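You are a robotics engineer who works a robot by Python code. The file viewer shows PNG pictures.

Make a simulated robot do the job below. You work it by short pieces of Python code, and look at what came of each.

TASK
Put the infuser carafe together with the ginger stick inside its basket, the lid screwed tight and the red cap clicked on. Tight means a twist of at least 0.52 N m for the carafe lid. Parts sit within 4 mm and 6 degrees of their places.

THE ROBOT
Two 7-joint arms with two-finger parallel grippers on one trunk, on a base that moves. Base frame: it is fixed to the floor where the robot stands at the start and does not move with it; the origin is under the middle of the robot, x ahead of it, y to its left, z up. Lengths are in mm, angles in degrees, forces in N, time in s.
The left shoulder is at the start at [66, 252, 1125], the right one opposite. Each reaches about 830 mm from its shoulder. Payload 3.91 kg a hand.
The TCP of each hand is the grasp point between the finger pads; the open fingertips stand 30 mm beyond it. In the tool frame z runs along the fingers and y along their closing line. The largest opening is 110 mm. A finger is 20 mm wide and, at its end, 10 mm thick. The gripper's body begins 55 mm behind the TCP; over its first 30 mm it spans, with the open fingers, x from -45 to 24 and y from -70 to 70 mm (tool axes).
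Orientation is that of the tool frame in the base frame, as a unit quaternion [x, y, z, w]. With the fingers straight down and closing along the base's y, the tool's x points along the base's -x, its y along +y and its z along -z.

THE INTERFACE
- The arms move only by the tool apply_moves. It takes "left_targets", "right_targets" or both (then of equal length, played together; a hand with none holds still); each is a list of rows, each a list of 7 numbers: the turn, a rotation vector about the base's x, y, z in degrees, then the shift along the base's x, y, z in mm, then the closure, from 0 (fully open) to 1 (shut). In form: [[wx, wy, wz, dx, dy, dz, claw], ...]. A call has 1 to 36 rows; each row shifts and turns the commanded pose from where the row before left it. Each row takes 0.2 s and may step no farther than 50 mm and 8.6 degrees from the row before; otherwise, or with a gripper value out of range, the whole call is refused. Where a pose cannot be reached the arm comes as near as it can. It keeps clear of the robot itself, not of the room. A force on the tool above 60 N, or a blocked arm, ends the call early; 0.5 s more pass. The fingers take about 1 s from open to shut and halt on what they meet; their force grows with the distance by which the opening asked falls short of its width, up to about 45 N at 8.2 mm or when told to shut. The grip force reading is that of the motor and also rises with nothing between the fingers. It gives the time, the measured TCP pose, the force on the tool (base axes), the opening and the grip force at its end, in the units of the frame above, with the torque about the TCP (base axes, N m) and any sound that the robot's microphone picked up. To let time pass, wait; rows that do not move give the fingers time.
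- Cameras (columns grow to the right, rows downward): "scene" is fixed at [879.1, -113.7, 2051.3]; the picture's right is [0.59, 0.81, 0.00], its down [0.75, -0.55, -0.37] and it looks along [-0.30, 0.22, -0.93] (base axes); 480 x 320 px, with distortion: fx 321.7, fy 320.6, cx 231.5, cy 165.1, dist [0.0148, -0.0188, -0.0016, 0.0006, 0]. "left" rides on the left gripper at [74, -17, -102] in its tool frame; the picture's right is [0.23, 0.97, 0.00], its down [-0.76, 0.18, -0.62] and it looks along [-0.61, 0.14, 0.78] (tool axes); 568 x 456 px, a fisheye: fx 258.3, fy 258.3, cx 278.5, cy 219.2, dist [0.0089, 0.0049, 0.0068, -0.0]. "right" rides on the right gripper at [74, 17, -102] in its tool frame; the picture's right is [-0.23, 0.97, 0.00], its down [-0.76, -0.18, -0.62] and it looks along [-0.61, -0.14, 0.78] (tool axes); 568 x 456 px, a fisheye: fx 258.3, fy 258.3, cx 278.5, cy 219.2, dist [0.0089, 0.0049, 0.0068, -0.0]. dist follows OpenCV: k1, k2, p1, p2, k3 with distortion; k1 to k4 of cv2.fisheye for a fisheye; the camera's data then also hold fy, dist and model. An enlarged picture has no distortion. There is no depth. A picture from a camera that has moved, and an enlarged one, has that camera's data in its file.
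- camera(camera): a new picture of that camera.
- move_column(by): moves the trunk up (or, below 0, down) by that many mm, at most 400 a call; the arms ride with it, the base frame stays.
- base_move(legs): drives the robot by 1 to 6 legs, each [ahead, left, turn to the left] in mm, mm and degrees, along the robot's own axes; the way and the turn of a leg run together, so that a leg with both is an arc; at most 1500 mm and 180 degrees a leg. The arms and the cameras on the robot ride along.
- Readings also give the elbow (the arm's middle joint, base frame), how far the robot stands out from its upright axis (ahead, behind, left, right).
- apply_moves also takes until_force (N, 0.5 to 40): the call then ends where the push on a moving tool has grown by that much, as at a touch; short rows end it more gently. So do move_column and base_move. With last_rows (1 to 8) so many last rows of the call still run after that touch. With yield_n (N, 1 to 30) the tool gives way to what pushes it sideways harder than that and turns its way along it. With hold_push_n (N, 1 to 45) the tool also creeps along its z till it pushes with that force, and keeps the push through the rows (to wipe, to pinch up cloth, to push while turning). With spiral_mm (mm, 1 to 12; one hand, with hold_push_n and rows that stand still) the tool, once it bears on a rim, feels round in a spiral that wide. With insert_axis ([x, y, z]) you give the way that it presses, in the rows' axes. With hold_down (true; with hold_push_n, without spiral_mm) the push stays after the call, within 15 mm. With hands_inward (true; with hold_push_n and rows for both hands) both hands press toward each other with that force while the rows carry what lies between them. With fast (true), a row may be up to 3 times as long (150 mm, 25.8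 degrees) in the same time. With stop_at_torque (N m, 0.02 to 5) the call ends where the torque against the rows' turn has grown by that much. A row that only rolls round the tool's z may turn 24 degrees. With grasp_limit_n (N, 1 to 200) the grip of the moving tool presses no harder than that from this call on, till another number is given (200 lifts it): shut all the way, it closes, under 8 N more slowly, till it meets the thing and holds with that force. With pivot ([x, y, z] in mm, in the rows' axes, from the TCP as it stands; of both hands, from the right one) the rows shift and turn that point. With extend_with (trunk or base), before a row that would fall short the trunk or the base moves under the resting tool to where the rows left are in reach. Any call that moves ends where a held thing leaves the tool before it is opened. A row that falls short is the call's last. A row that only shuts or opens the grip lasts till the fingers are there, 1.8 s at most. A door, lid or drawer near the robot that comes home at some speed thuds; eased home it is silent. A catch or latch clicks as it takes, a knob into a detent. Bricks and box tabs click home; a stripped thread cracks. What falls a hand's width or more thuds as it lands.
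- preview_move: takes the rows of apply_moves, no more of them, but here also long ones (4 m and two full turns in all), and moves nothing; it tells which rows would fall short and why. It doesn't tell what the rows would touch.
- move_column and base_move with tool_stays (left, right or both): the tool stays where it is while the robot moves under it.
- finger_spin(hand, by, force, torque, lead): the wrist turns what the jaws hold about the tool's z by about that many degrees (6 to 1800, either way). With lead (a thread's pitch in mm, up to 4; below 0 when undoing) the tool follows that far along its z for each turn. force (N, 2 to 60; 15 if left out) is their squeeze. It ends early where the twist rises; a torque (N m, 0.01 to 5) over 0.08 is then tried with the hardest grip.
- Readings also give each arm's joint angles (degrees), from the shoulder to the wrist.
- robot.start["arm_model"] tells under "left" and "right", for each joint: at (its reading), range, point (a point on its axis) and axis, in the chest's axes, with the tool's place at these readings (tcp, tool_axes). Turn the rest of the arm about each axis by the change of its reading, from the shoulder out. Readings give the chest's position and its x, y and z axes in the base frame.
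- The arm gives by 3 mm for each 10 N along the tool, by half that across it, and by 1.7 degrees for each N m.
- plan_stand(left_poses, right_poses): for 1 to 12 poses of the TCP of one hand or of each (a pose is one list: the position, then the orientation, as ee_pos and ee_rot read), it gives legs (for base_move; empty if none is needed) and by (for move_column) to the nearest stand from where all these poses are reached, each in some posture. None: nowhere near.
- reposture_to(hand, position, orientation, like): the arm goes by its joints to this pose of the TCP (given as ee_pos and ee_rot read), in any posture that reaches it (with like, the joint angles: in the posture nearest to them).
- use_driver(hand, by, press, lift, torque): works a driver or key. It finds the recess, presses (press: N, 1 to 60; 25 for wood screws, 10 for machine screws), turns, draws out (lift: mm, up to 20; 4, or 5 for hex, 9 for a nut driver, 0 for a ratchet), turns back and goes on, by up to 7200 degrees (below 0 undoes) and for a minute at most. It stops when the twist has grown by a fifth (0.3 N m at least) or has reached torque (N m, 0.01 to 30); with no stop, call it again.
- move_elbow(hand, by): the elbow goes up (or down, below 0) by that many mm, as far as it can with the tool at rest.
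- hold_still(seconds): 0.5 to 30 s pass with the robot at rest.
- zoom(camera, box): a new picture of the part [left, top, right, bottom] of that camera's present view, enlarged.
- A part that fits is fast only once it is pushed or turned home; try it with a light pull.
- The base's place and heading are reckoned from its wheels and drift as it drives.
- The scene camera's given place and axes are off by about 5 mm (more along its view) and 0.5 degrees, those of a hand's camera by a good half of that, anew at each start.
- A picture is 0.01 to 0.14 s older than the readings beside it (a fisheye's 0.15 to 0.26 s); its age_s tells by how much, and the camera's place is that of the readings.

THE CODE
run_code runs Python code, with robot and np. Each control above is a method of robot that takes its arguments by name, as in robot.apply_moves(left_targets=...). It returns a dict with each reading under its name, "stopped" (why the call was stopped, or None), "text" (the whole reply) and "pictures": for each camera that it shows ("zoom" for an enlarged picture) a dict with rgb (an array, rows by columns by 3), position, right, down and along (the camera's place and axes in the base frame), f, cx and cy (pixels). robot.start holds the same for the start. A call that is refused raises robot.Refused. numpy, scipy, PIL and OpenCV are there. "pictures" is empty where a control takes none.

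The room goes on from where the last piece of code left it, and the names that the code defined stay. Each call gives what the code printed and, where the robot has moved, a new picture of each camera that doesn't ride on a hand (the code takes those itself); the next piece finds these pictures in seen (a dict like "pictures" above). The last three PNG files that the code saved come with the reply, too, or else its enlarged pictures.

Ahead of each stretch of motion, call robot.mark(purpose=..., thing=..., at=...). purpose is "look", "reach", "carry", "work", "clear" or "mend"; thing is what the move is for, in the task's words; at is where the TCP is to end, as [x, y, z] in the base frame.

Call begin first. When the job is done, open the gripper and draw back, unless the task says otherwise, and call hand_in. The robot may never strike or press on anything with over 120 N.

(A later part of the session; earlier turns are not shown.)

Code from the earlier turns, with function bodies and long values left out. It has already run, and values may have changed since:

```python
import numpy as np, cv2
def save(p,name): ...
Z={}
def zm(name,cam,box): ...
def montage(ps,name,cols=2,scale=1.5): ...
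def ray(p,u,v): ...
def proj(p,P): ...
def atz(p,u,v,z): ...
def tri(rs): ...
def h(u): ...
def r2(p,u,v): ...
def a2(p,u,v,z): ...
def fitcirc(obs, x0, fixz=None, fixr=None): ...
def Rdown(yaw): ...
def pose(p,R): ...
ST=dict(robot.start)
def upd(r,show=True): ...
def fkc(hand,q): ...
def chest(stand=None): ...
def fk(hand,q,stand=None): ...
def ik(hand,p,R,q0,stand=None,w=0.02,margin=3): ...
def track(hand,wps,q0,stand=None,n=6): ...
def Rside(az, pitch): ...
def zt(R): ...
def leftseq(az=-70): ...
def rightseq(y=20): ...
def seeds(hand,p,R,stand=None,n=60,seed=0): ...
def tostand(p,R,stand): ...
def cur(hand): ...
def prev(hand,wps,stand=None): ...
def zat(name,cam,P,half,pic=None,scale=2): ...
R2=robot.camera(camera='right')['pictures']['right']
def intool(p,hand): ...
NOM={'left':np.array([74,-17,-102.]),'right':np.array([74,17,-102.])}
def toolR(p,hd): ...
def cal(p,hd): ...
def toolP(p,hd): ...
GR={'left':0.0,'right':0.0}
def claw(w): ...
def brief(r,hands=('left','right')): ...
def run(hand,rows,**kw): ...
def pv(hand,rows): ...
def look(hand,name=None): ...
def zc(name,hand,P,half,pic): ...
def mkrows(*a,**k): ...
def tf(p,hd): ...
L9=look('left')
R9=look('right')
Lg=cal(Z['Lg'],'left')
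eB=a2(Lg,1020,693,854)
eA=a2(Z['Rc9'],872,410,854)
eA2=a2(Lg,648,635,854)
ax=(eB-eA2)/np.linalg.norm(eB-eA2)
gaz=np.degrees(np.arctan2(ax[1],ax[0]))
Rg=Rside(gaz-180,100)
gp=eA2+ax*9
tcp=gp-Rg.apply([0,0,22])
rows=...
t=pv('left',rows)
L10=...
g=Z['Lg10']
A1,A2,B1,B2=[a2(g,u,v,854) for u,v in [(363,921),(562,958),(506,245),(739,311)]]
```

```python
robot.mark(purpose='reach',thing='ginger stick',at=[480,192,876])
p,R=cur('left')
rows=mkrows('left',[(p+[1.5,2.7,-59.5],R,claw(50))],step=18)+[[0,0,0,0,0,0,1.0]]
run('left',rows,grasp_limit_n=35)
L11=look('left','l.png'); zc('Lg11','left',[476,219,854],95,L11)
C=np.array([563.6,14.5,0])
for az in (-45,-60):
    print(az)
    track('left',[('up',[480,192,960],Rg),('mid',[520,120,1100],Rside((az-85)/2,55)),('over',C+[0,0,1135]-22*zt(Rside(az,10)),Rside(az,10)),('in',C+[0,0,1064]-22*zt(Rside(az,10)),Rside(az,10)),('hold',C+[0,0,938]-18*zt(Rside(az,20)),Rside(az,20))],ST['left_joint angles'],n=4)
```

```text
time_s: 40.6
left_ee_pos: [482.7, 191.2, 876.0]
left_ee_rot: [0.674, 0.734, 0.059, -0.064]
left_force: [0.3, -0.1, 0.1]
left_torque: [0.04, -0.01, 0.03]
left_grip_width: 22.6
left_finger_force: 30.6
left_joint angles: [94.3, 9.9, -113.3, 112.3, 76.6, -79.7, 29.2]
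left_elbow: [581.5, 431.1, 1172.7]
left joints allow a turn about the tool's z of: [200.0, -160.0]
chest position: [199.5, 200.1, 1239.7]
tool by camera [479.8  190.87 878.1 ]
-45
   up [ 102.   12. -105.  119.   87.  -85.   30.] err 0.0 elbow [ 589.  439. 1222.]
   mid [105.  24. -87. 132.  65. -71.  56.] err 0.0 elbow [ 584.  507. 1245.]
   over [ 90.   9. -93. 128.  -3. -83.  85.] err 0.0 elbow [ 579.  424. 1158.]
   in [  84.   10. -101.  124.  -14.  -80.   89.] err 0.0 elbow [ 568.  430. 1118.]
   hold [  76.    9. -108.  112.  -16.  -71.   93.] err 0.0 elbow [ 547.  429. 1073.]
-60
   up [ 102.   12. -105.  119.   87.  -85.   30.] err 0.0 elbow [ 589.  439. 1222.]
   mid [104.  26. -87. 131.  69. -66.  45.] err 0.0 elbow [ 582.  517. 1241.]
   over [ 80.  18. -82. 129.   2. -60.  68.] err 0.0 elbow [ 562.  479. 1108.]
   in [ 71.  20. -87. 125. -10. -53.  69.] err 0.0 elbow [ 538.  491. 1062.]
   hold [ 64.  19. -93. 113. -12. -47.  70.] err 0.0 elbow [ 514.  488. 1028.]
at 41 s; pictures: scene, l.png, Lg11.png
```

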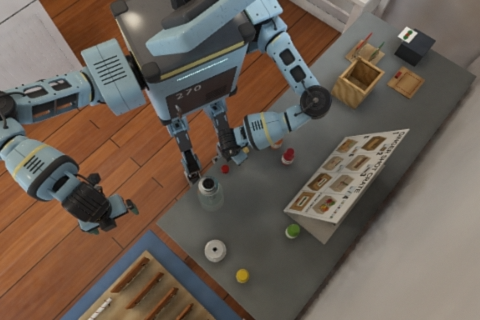

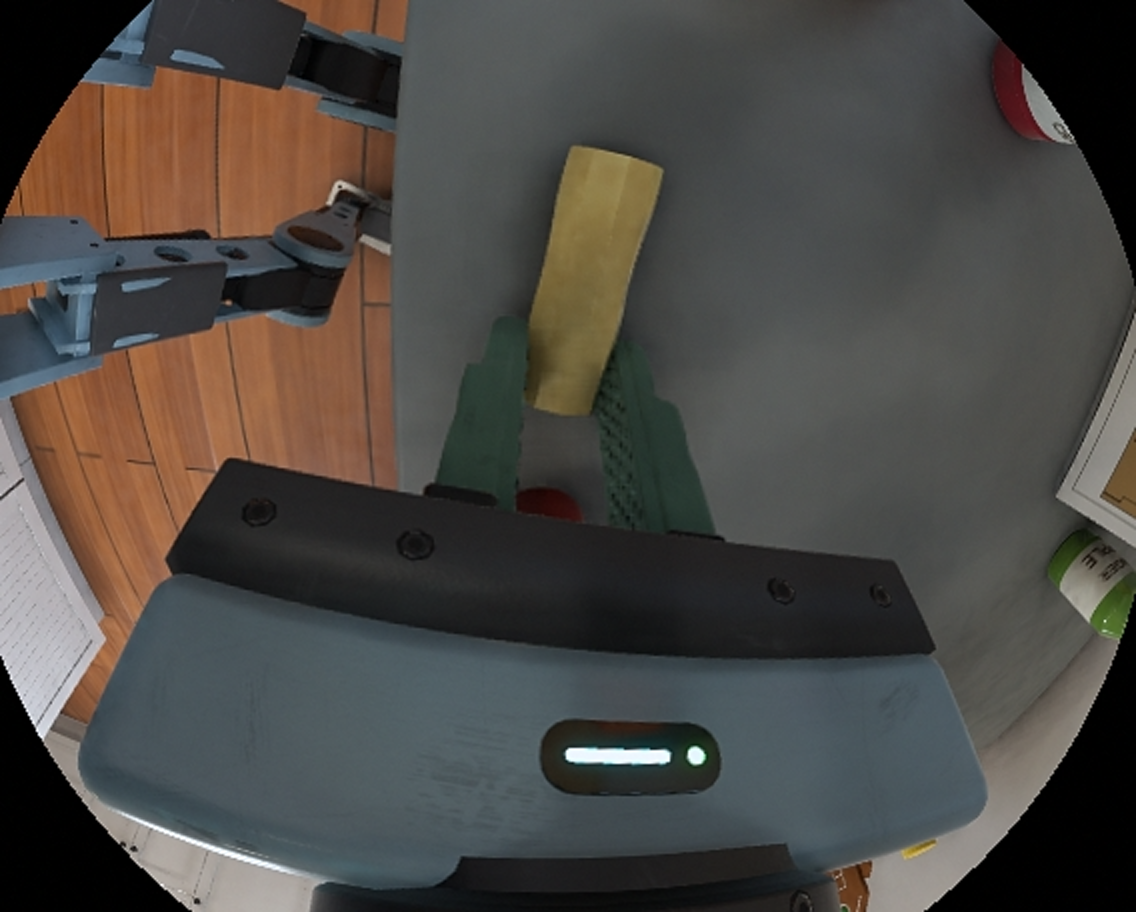

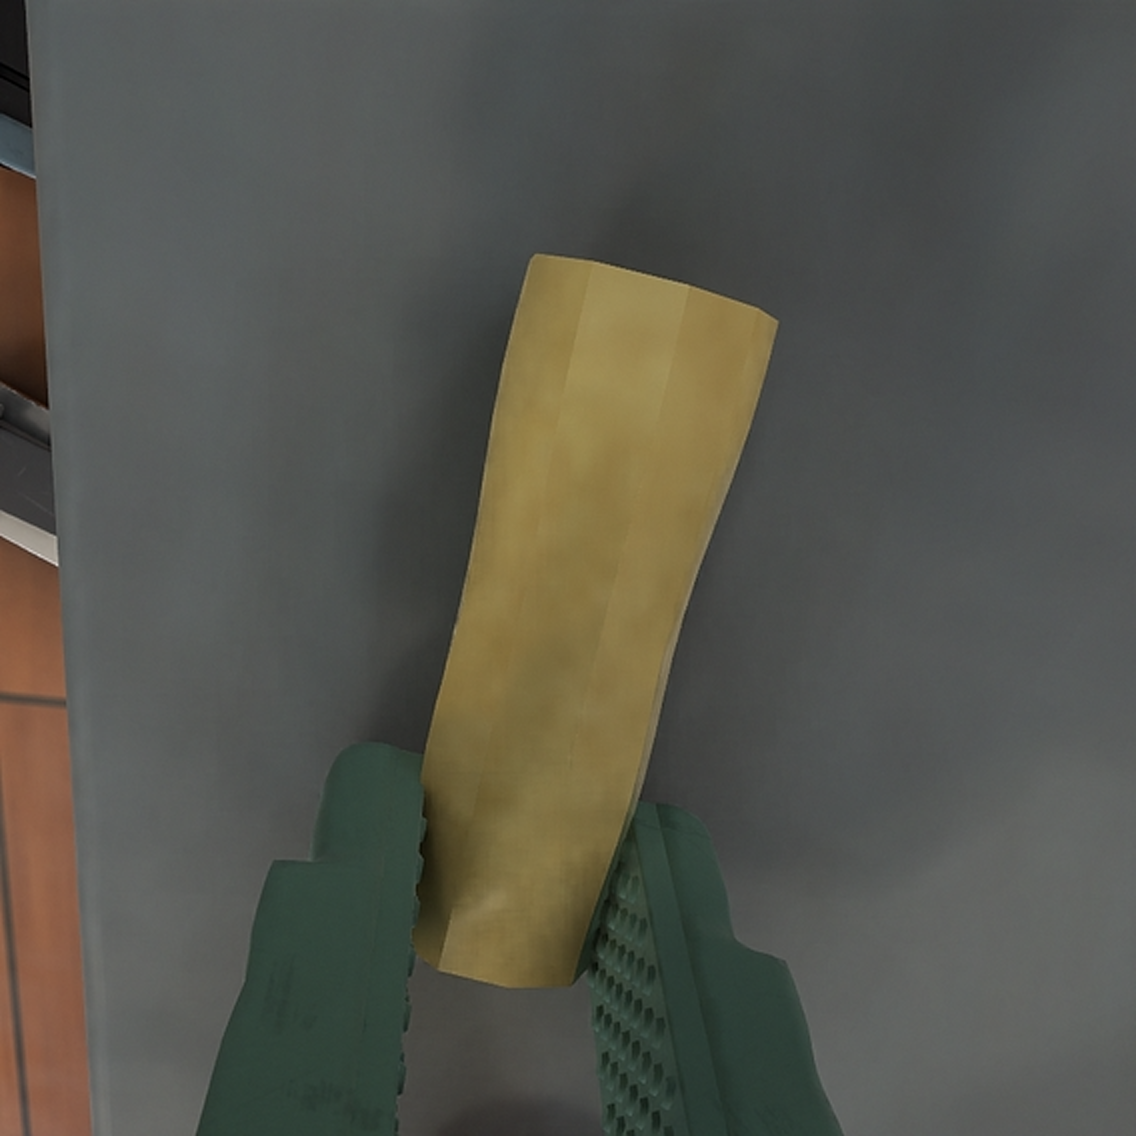

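```python
AZ=-48
Ri=Rside(AZ,10)
over=C+[0,0,1124]-24*zt(Ri)
p,R=cur('left')
pre=[[0,0,0,0,0,d,1.0] for d in (3,7)]
rows=pre+mkrows('left',[([483,190,950],Rg,1),([505,115,1110],Rside(-65,50),1),(over+[-8,10,22],Rside(AZ-2,16),1),(over,Ri,1)],step=30,ang=7,blend=0.5,start=(p+[0,0,10],R))
print(len(rows));t=pv('left',rows)
if 'short' not in t:
    robot.mark(purpose='carry',thing='ginger stick',at=[float(x) for x in over-[0,0,60]])
    run('left',rows)
    L12=look('left','l.png'); zc('Lg12','left',[563.6,14.5,1065],95,L12)
    R12=look('right'); zc('Rc12','right',[563.5,15,1050],30,R12);
```

```text
20
preview: every row is in reach
time_s: 45.0
left_ee_pos: [546.4, 31.5, 1127.8]
left_ee_rot: [0.311, 0.703, -0.26, 0.585]
left_force: [0.3, 0.2, -1.4]
left_torque: [-0.01, 0.03, 0.0]
left_grip_width: 22.6
left_finger_force: 30.4
left_joint angles: [89.7, 11.0, -95.1, 128.7, -4.0, -79.0, 85.7]
left_elbow: [579.9, 436.4, 1157.6]
left joints allow a turn about the tool's z of: [130.0, -150.0]
chest position: [199.6, 200.7, 1241.3]
tool by camera [ 544.46   31.34 1129.75]
tool by camera [ 528.47 -272.72 1165.39]
at 45 s; pictures: scene, l.png, Lg12.png, Rc12.png
```

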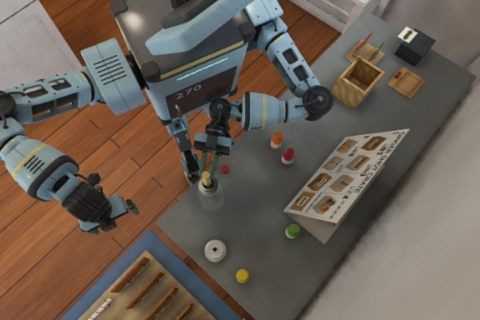

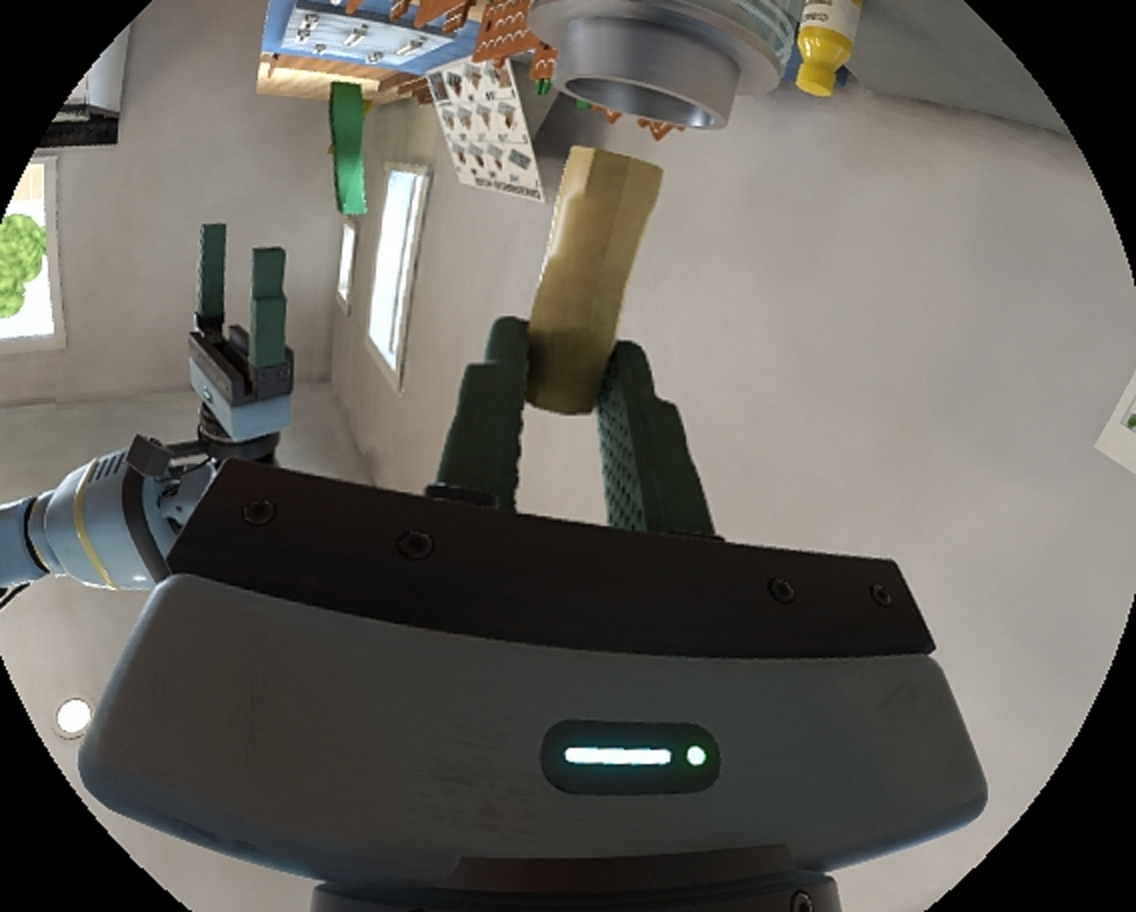

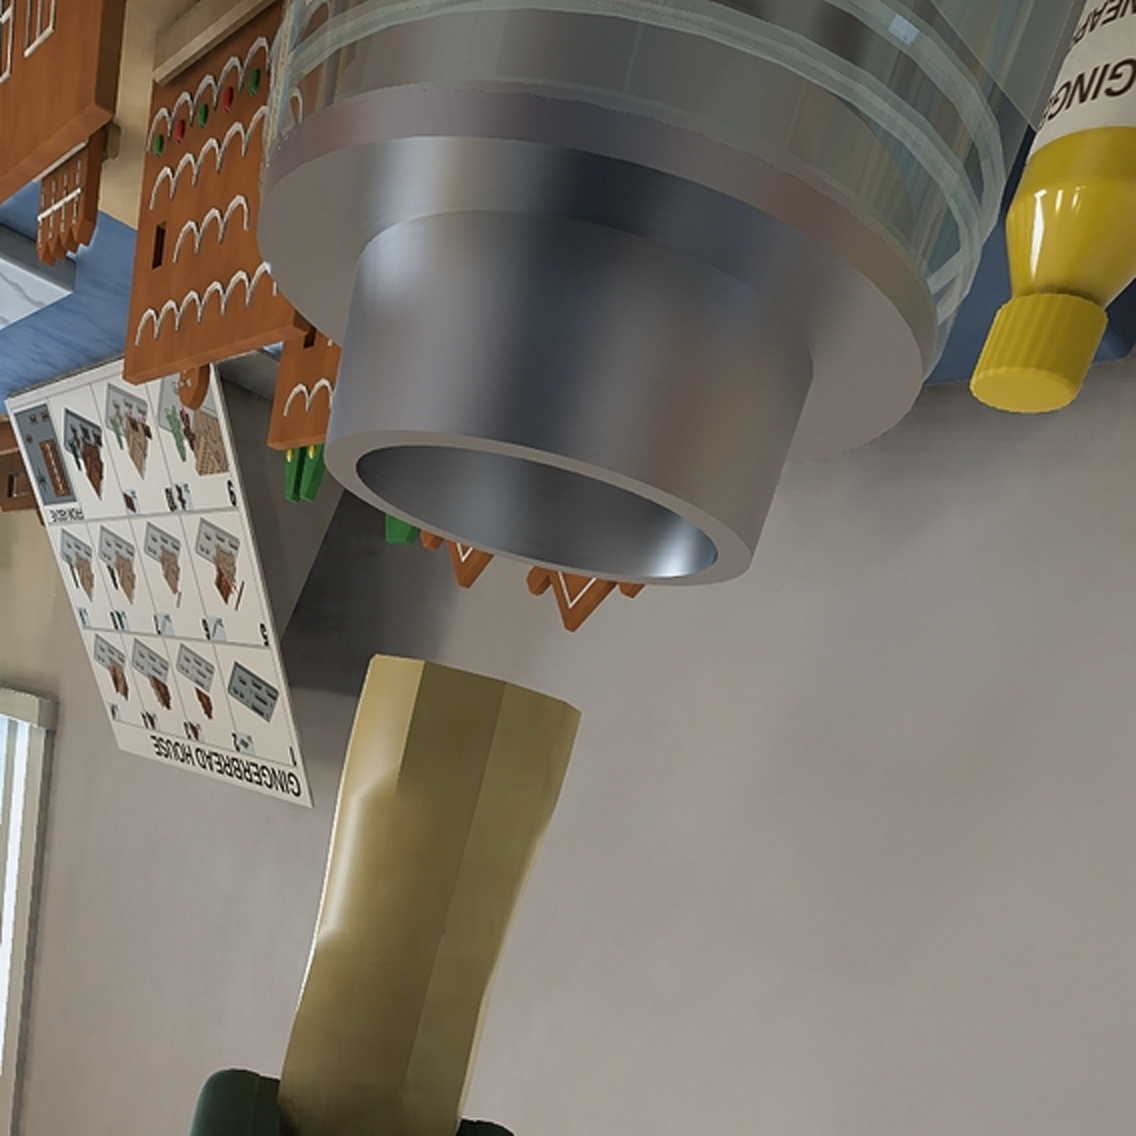

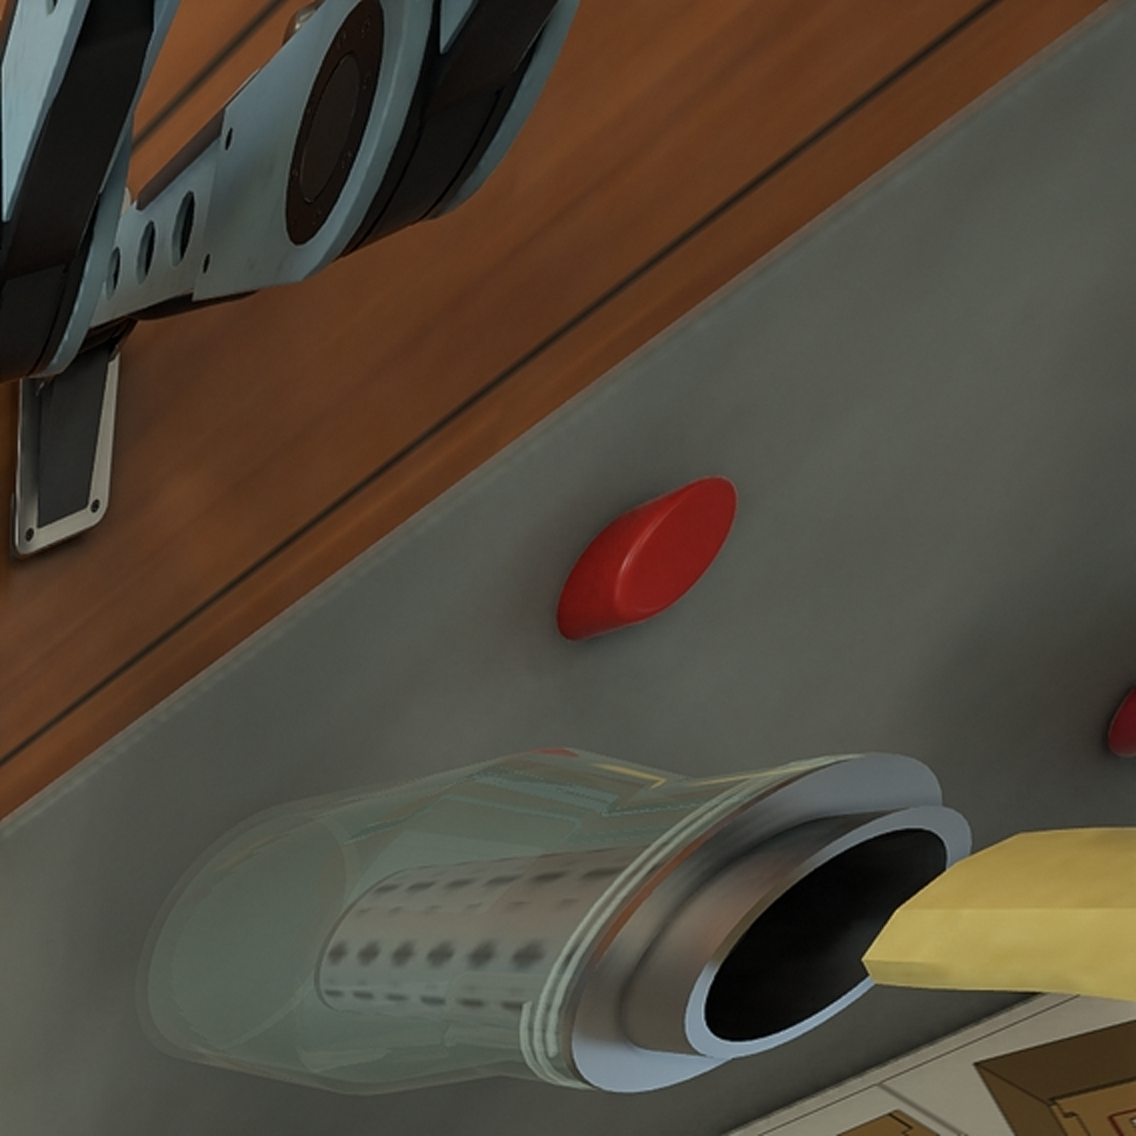

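```python
def bywidth(p,a,b,D):
    o,d1=r2(p,*a);_,d2=r2(p,*b);m=d1+d2;m/=np.linalg.norm(m);return o+m*(D/2)/np.sin(np.arccos(d1@d2)/2)
g=Z['Lg12']
print('collar',bywidth(g,(326,462),(751,555),46),'ginger tip',bywidth(g,(373,657),(580,712),24))
print('ginger tip R',fitcirc([(Z['Rc12'],[(875,985),(861,958),(897,908),(965,858),(1015,836)])],[563,14,1064,12],fixz=1065,fixr=12))
# carafe silhouette: distance of rays from the axis
def prof(p,pts,c):
    out=[]
    for u,v in pts:
        o,d=r2(p,u,v);t=((np.array(c)-o[:2])@d[:2])/(d[:2]@d[:2]);P=o+d*t;out.append((round(P[2]),round(float(np.hypot(*(P[:2]-c))),1)))
    return out
print(prof(Z['Rc12'],[(300,800),(400,783),(500,757),(560,748),(620,762),(690,780),(760,768)],[563.8,10.8]))
print(prof(Z['Rc12'],[(200,1060),(280,1078),(360,1093),(440,1083),(500,1075)],[563.8,10.8]))
Z['Lcar12']=cal(zm('Lcar12','left',[200,0,460,100]),'left');montage([Z['Lcar12']],'a.png',1,2)
zat('S12','scene',[540,50,1090],50,seen['scene']);
```

```text
collar [ 564.78   12.58 1048.47] ginger tip [ 561.8    12.73 1065.65]
ginger tip R (array([ 560.58,   14.49, 1065.  ,   12.  ]), array([-0.1,  0.4, -0.1, -0.5,  0.6]))
[(859, 46.0), (907, 44.9), (943, 46.1), (962, 45.2), (981, 39.6), (1001, 33.4), (1015, 33.6)]
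[(865, 44.8), (919, 45.2), (960, 44.7), (986, 37.7), (1002, 33.1)]
at 45 s; pictures: a.png, S12.png
```

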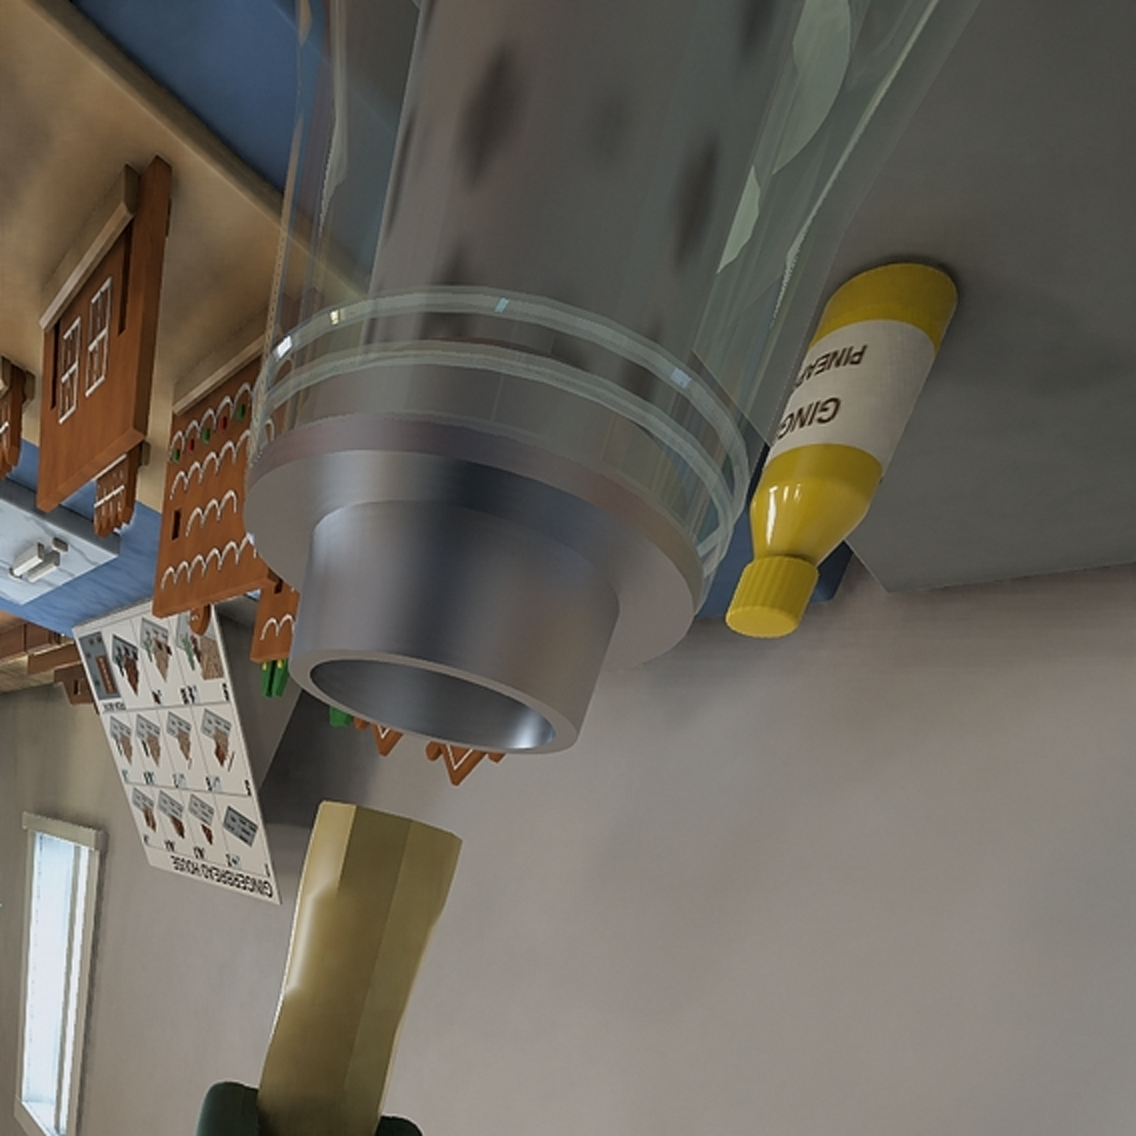

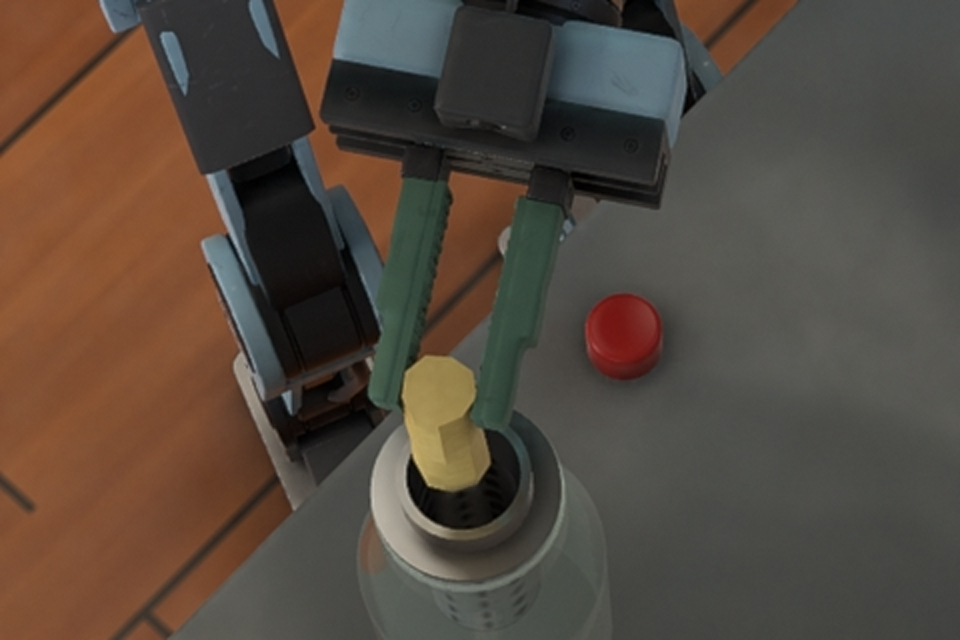

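```python
p,R=cur('left')
rows=mkrows('left',[(p+[3,-0.7,-12],R,1),(p+[3,-0.7,-62],R,1)],step=13)
robot.mark(purpose='carry',thing='ginger stick',at=[float(x) for x in p+[3,-0.7,-62]])
r=run('left',rows)
if r['stopped'] is None and np.linalg.norm(ST['left_force'])<4:
    robot.mark(purpose='clear',thing='ginger stick',at=[float(x) for x in cur('left')[0]])
    r=run('left',[[0,0,0,0,0,0,0.0]])
L13=look('left','l.png')
zat('S13','scene',[563,15,1020],40,seen['scene']);
Z['Lcar13']=cal(zm('Lcar13','left',[180,0,420,200]),'left');montage([Z['Lcar13']],'a.png',1,2)
```

```text
time_s: 46.8
left_ee_pos: [550.1, 31.1, 1067.2]
left_ee_rot: [0.312, 0.702, -0.261, 0.585]
left_force: [-0.1, -0.1, 0.6]
left_torque: [-0.01, -0.02, -0.03]
left_grip_width: 22.6
left_finger_force: 30.2
left_joint angles: [83.9, 11.8, -101.5, 124.5, -13.9, -75.4, 88.8]
left_elbow: [569.1, 439.8, 1119.8]
left joints allow a turn about the tool's z of: [130.0, -150.0]
chest position: [199.9, 200.5, 1240.8]
time_s: 48.0
left_ee_pos: [550.1, 31.1, 1067.4]
left_ee_rot: [0.311, 0.7, -0.26, 0.588]
left_force: [0.5, 0.5, 0.0]
left_mean force: [-0.08, 0.03, -0.03]
left_torque: [0.03, 0.0, -0.04]
left_grip_width: 110.0
left_finger_force: 0.0
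left_joint angles: [83.7, 11.8, -101.6, 124.5, -14.6, -75.3, 88.9]
left_elbow: [567.6, 442.2, 1120.5]
left joints allow a turn about the tool's z of: [130.0, -150.0]
chest position: [199.9, 200.5, 1240.8]
tool by camera [ 547.75   30.56 1066.38]
at 48 s; pictures: scene, l.png, S13.png, a.png
```

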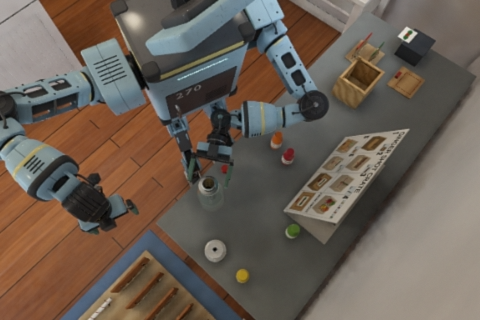

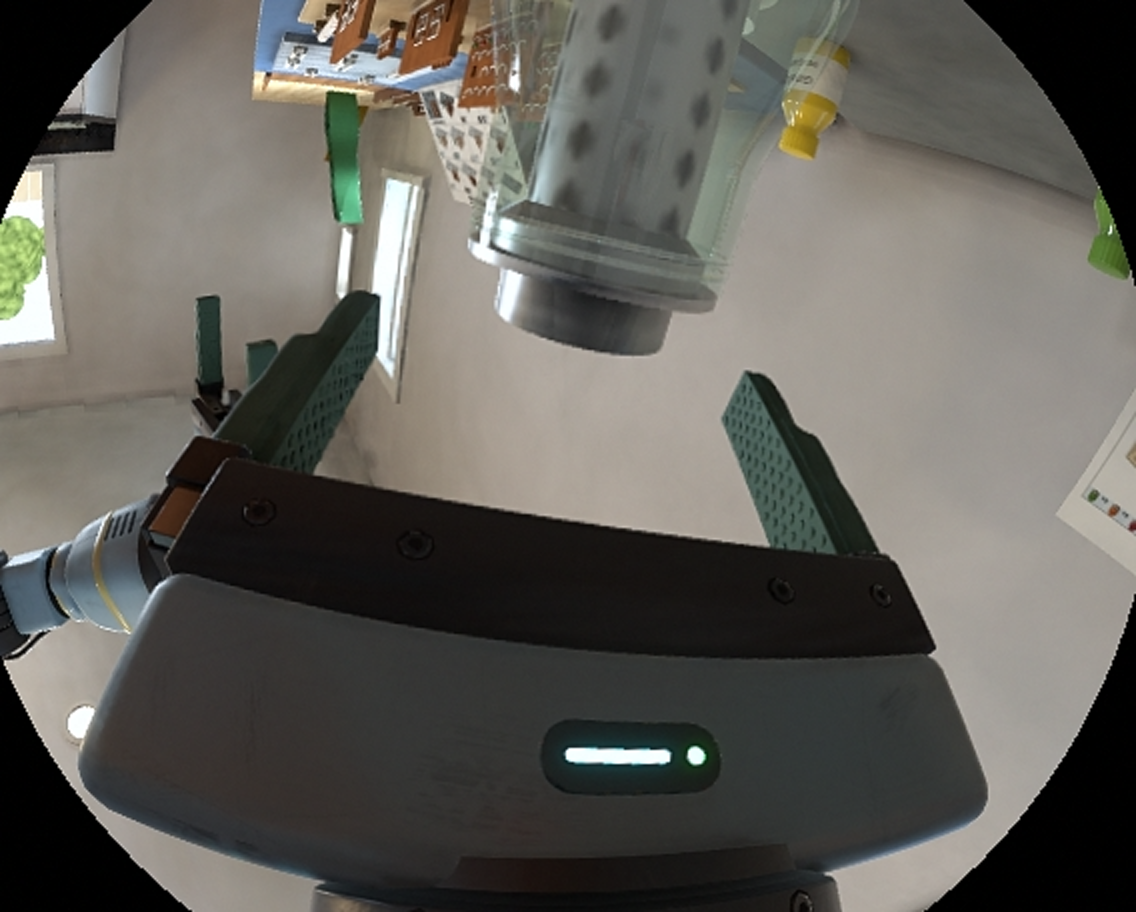

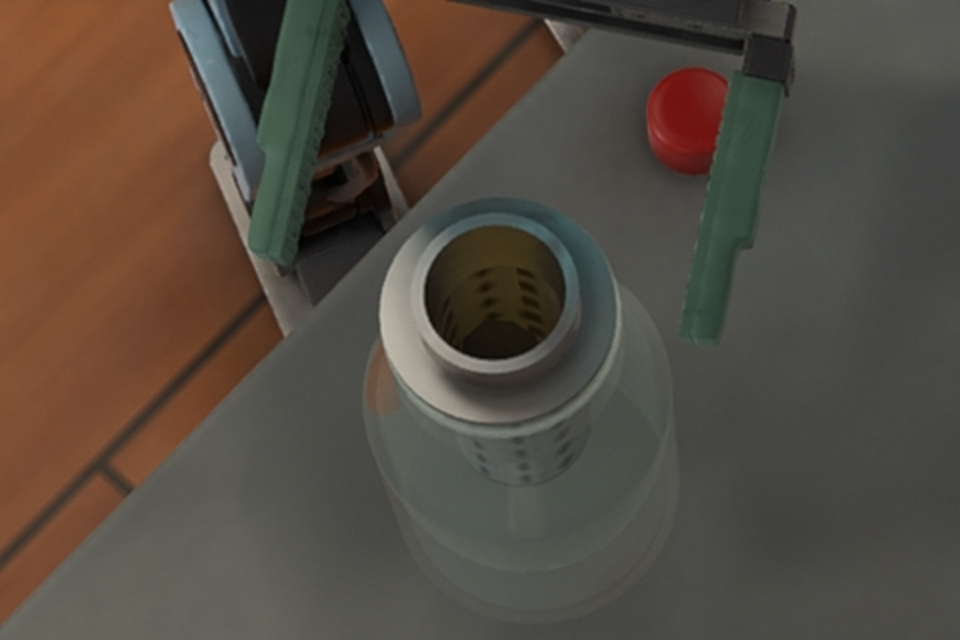

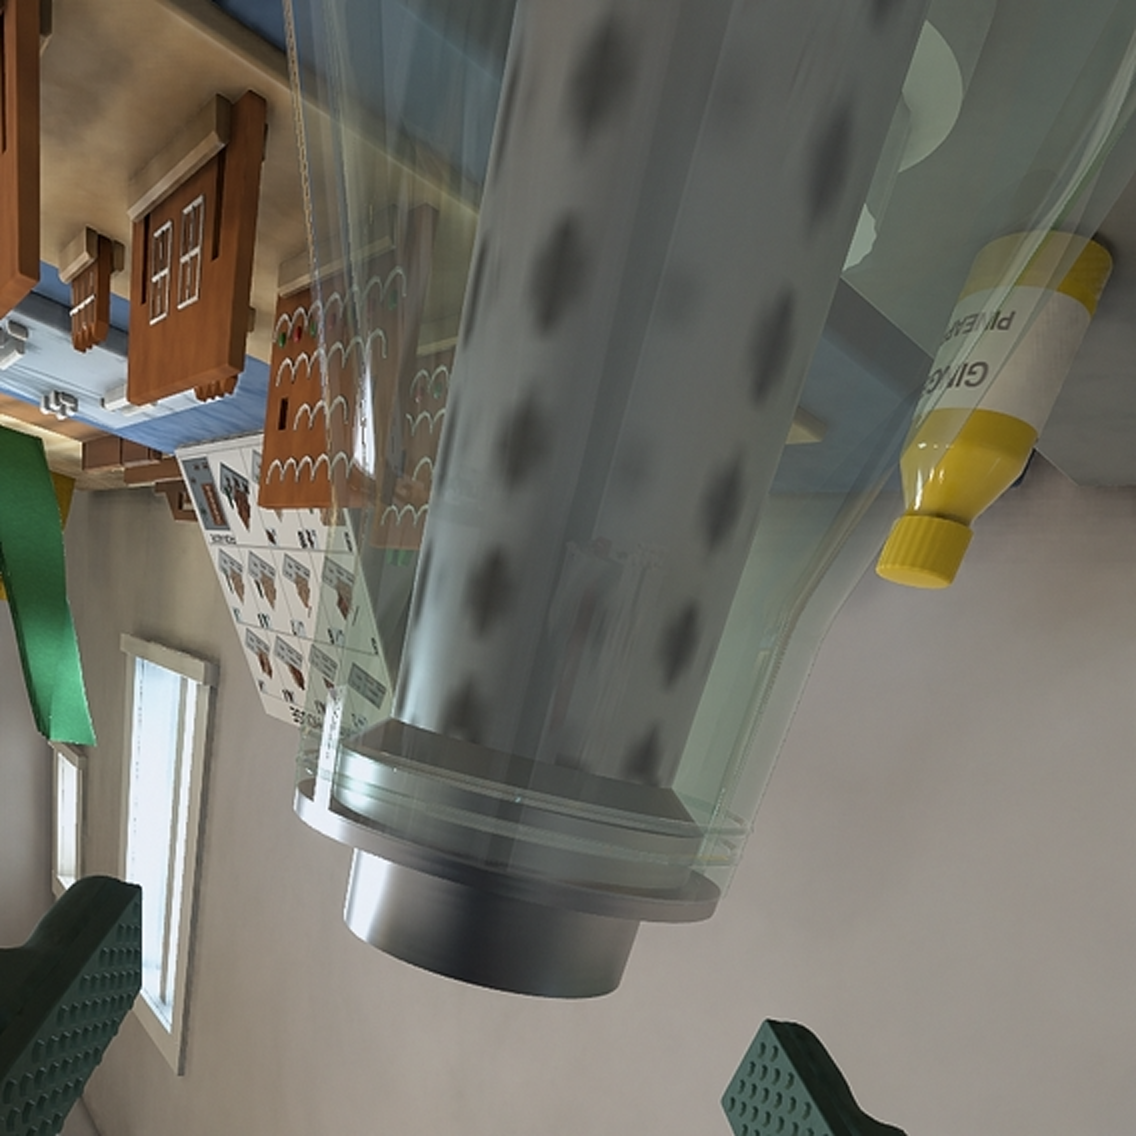

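```python
cf=bywidth(Z['Lcar13'],(293,797),(720,895),66);tp=toolP(zm('tmp','left',[100,100,200,200]),'left');print(cf,tp)
Rh=Rside(AZ,20)
p,R=cur('left')
hold=np.array([cf[0],cf[1],940])-17*zt(Rh)+(p-tp)
print(hold, 'camera',hold+Rh.apply(NOM['left']))
rows=mkrows('left',[(hold,Rh,0.0)],step=22)
t=pv('left',rows)
if 'short' not in t:
    robot.mark(purpose='reach',thing='carafe',at=[float(x) for x in hold])
    run('left',rows)
    L14=look('left','l.png')
    R14=look('right'); zc('Rc14','right',[563.5,15,1000],30,R14);
    Z['Lcar14']=cal(zm('Lcar14','left',[170,60,400,280]),'left');montage([Z['Lcar14']],'a.png',1,2)
```

```text
[ 563.12   14.57 1032.14] [ 547.75   30.56 1066.38]
[554.78  26.98 946.83] camera [461.08 105.65 912.18]
preview: every row is in reach
time_s: 49.8
left_ee_pos: [553.2, 27.2, 945.5]
left_ee_rot: [0.334, 0.749, -0.235, 0.522]
left_force: [0.1, -0.5, -0.2]
left_torque: [-0.01, -0.01, 0.01]
left_grip_width: 110.0
left_finger_force: 0.0
left_joint angles: [76.6, 10.6, -108.9, 112.2, -15.8, -67.1, 92.9]
left_elbow: [548.2, 440.1, 1082.7]
left joints allow a turn about the tool's z of: [120.0, -150.0]
chest position: [199.4, 200.7, 1241.4]
tool by camera [554.1   27.78 946.24]
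tool by camera [ 528.42 -272.8  1165.05]
at 50 s; pictures: scene, l.png, Rc14.png, a.png
```

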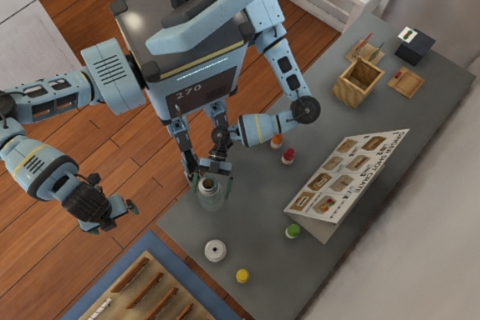

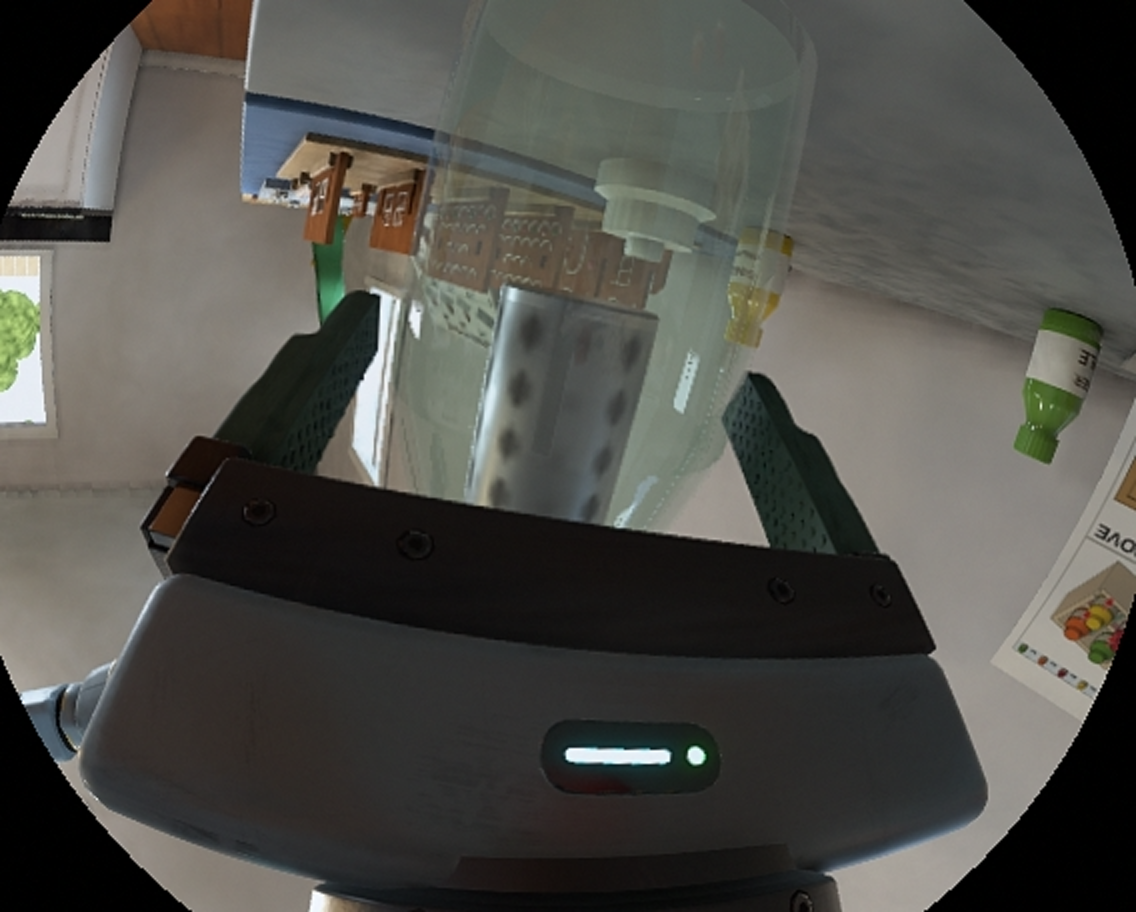

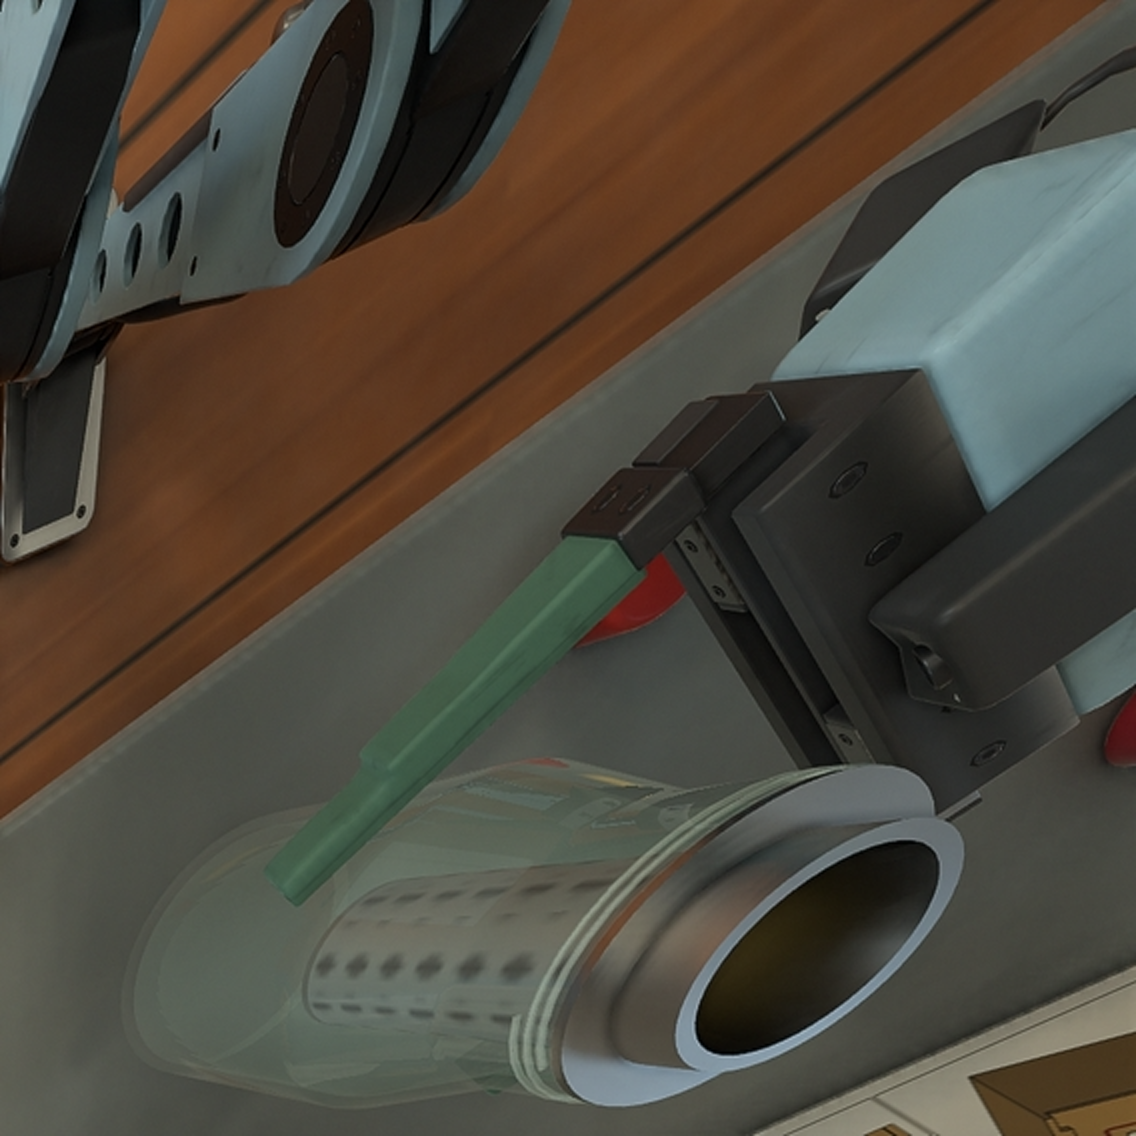

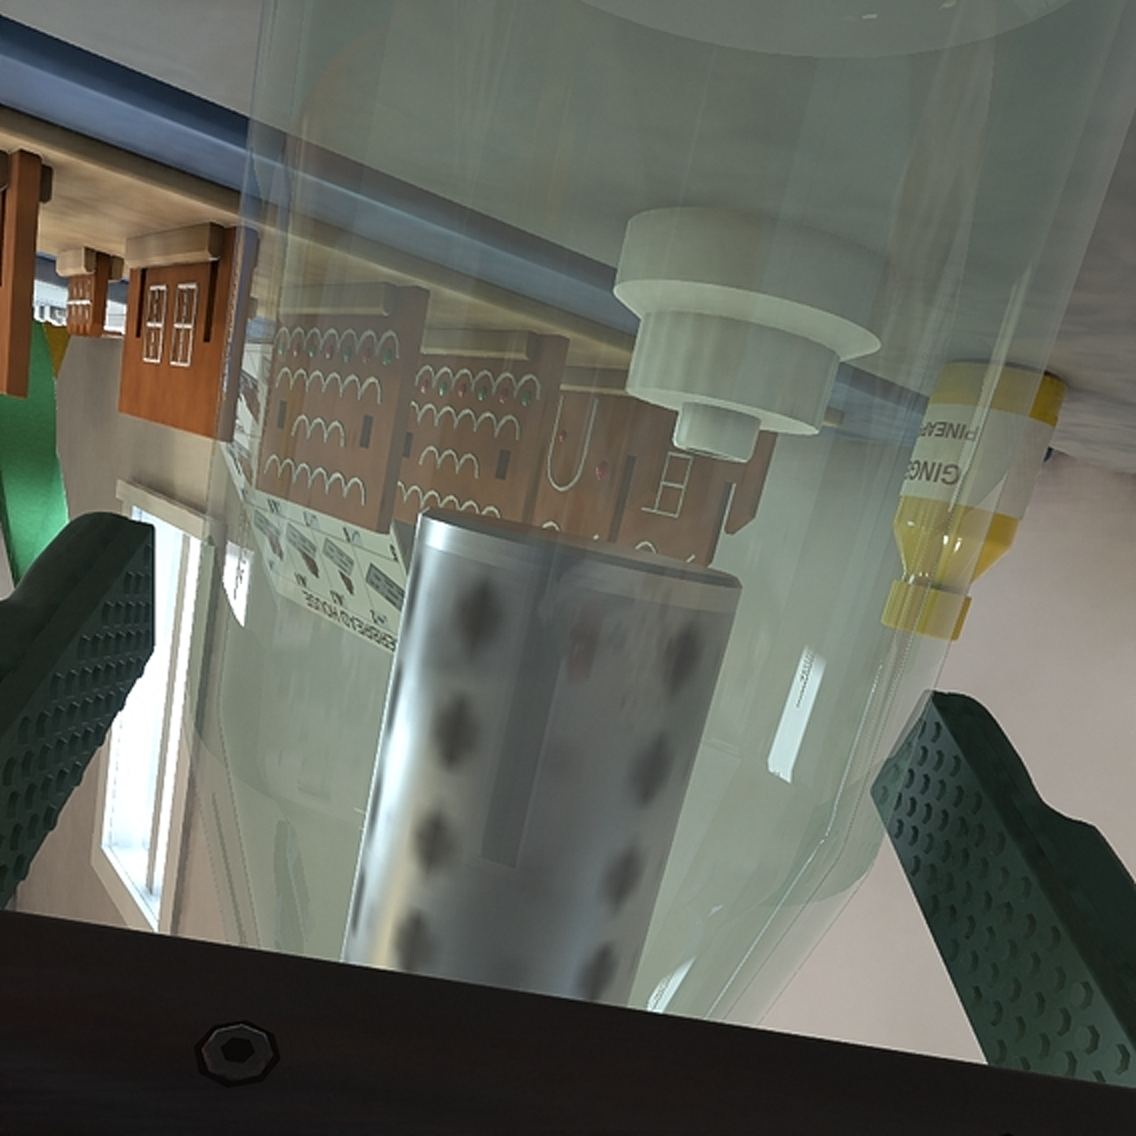

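```python
g=Z['Lcar14']
cb=bywidth(g,(210,500),(950,665),90);tp=toolP(zm('tmp','left',[100,100,200,200]),'left');p,R=cur('left');off=R.inv().apply(cb-tp);print(cb,off)
print('lid',bywidth(g,(614,290),(879,344),77.4),bywidth(g,(625,388),(821,430),58),bywidth(g,(672,443),(750,458),23.6))
dy=R.apply([0,off[1],0])
robot.mark(purpose='reach',thing='carafe',at=[float(x) for x in p+dy])
rows=([[0,0,0]+[float(x) for x in dy]+[0.0]] if abs(off[1])>0.8 else [])+[[0,0,0,0,0,0,1.0]]
run('left',rows,grasp_limit_n=40)
pre_lid=np.array([728,-87,1030.])
q,e,a=ik('right',pre_lid,Rdown(10),[93,30,-77,75,-100,95,-152]);print(np.round(q),e,a)
q0=np.array(ST['right_joint angles'])
for t in np.linspace(0,1,9):
    p_,Rm,pts=fk('right',q0+(q-q0)*t);print(np.round(p_),Rm[:,2],np.round(pts[3]))
print('gingerbread top',tri([r2(cal(R2,'right'),418,405),r2(cal(Z['Lcar14'],'left'),120,410)]))
```

```text
[562.29  18.59 921.86] [18.64  0.06 19.96]
lid [733.34 -86.52 851.23] [728.83 -83.03 877.14] [732.03 -85.46 888.55]
time_s: 50.7
left_ee_pos: [553.5, 28.0, 946.7]
left_ee_rot: [0.334, 0.749, -0.235, 0.522]
left_force: [-0.5, 0.5, 0.6]
left_mean force: [0.27, 0.2, 0.14]
left_torque: [-0.03, 0.0, 0.0]
left_grip_width: 93.0
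left_finger_force: 40.6
left_joint angles: [76.7, 10.6, -108.8, 112.3, -15.7, -67.1, 92.8]
left_elbow: [548.2, 440.1, 1082.7]
left joints allow a turn about the tool's z of: [120.0, -150.0]
chest position: [199.4, 200.6, 1241.4]
[  94.   30.  -77.   74. -100.   96. -156.] 0.0004150090948105544 0.00022794745583364561
[ 530. -274. 1165.] [ 0.  0. -1.] [ 231. -343. 1393.]
[ 504. -344. 1148.] [ 0.07  0.07 -1.  ] [ 183. -368. 1345.]
[ 489. -379. 1104.] [ 0.11  0.17 -0.98] [ 161. -382. 1283.]
[ 498. -378. 1048.] [ 0.12  0.27 -0.96] [ 170. -385. 1219.]
[ 532. -343. 1000.] [ 0.09  0.36 -0.93] [ 208. -377. 1165.]
[ 582. -285.  971.] [ 0.04  0.4  -0.92] [ 267. -358. 1132.]
[ 636. -215.  968.] [-0.02  0.35 -0.93] [ 336. -327. 1126.]
[ 686. -146.  989.] [-0.05  0.22 -0.97] [ 404. -286. 1149.]
[ 728.  -87. 1030.] [ 0. -0. -1.] [ 458. -235. 1195.]
gingerbread top (array([ 681.16, -437.43,  910.54]), [36.8, 36.8])
at 51 s; pictures: scene, 133_zoom.png
```

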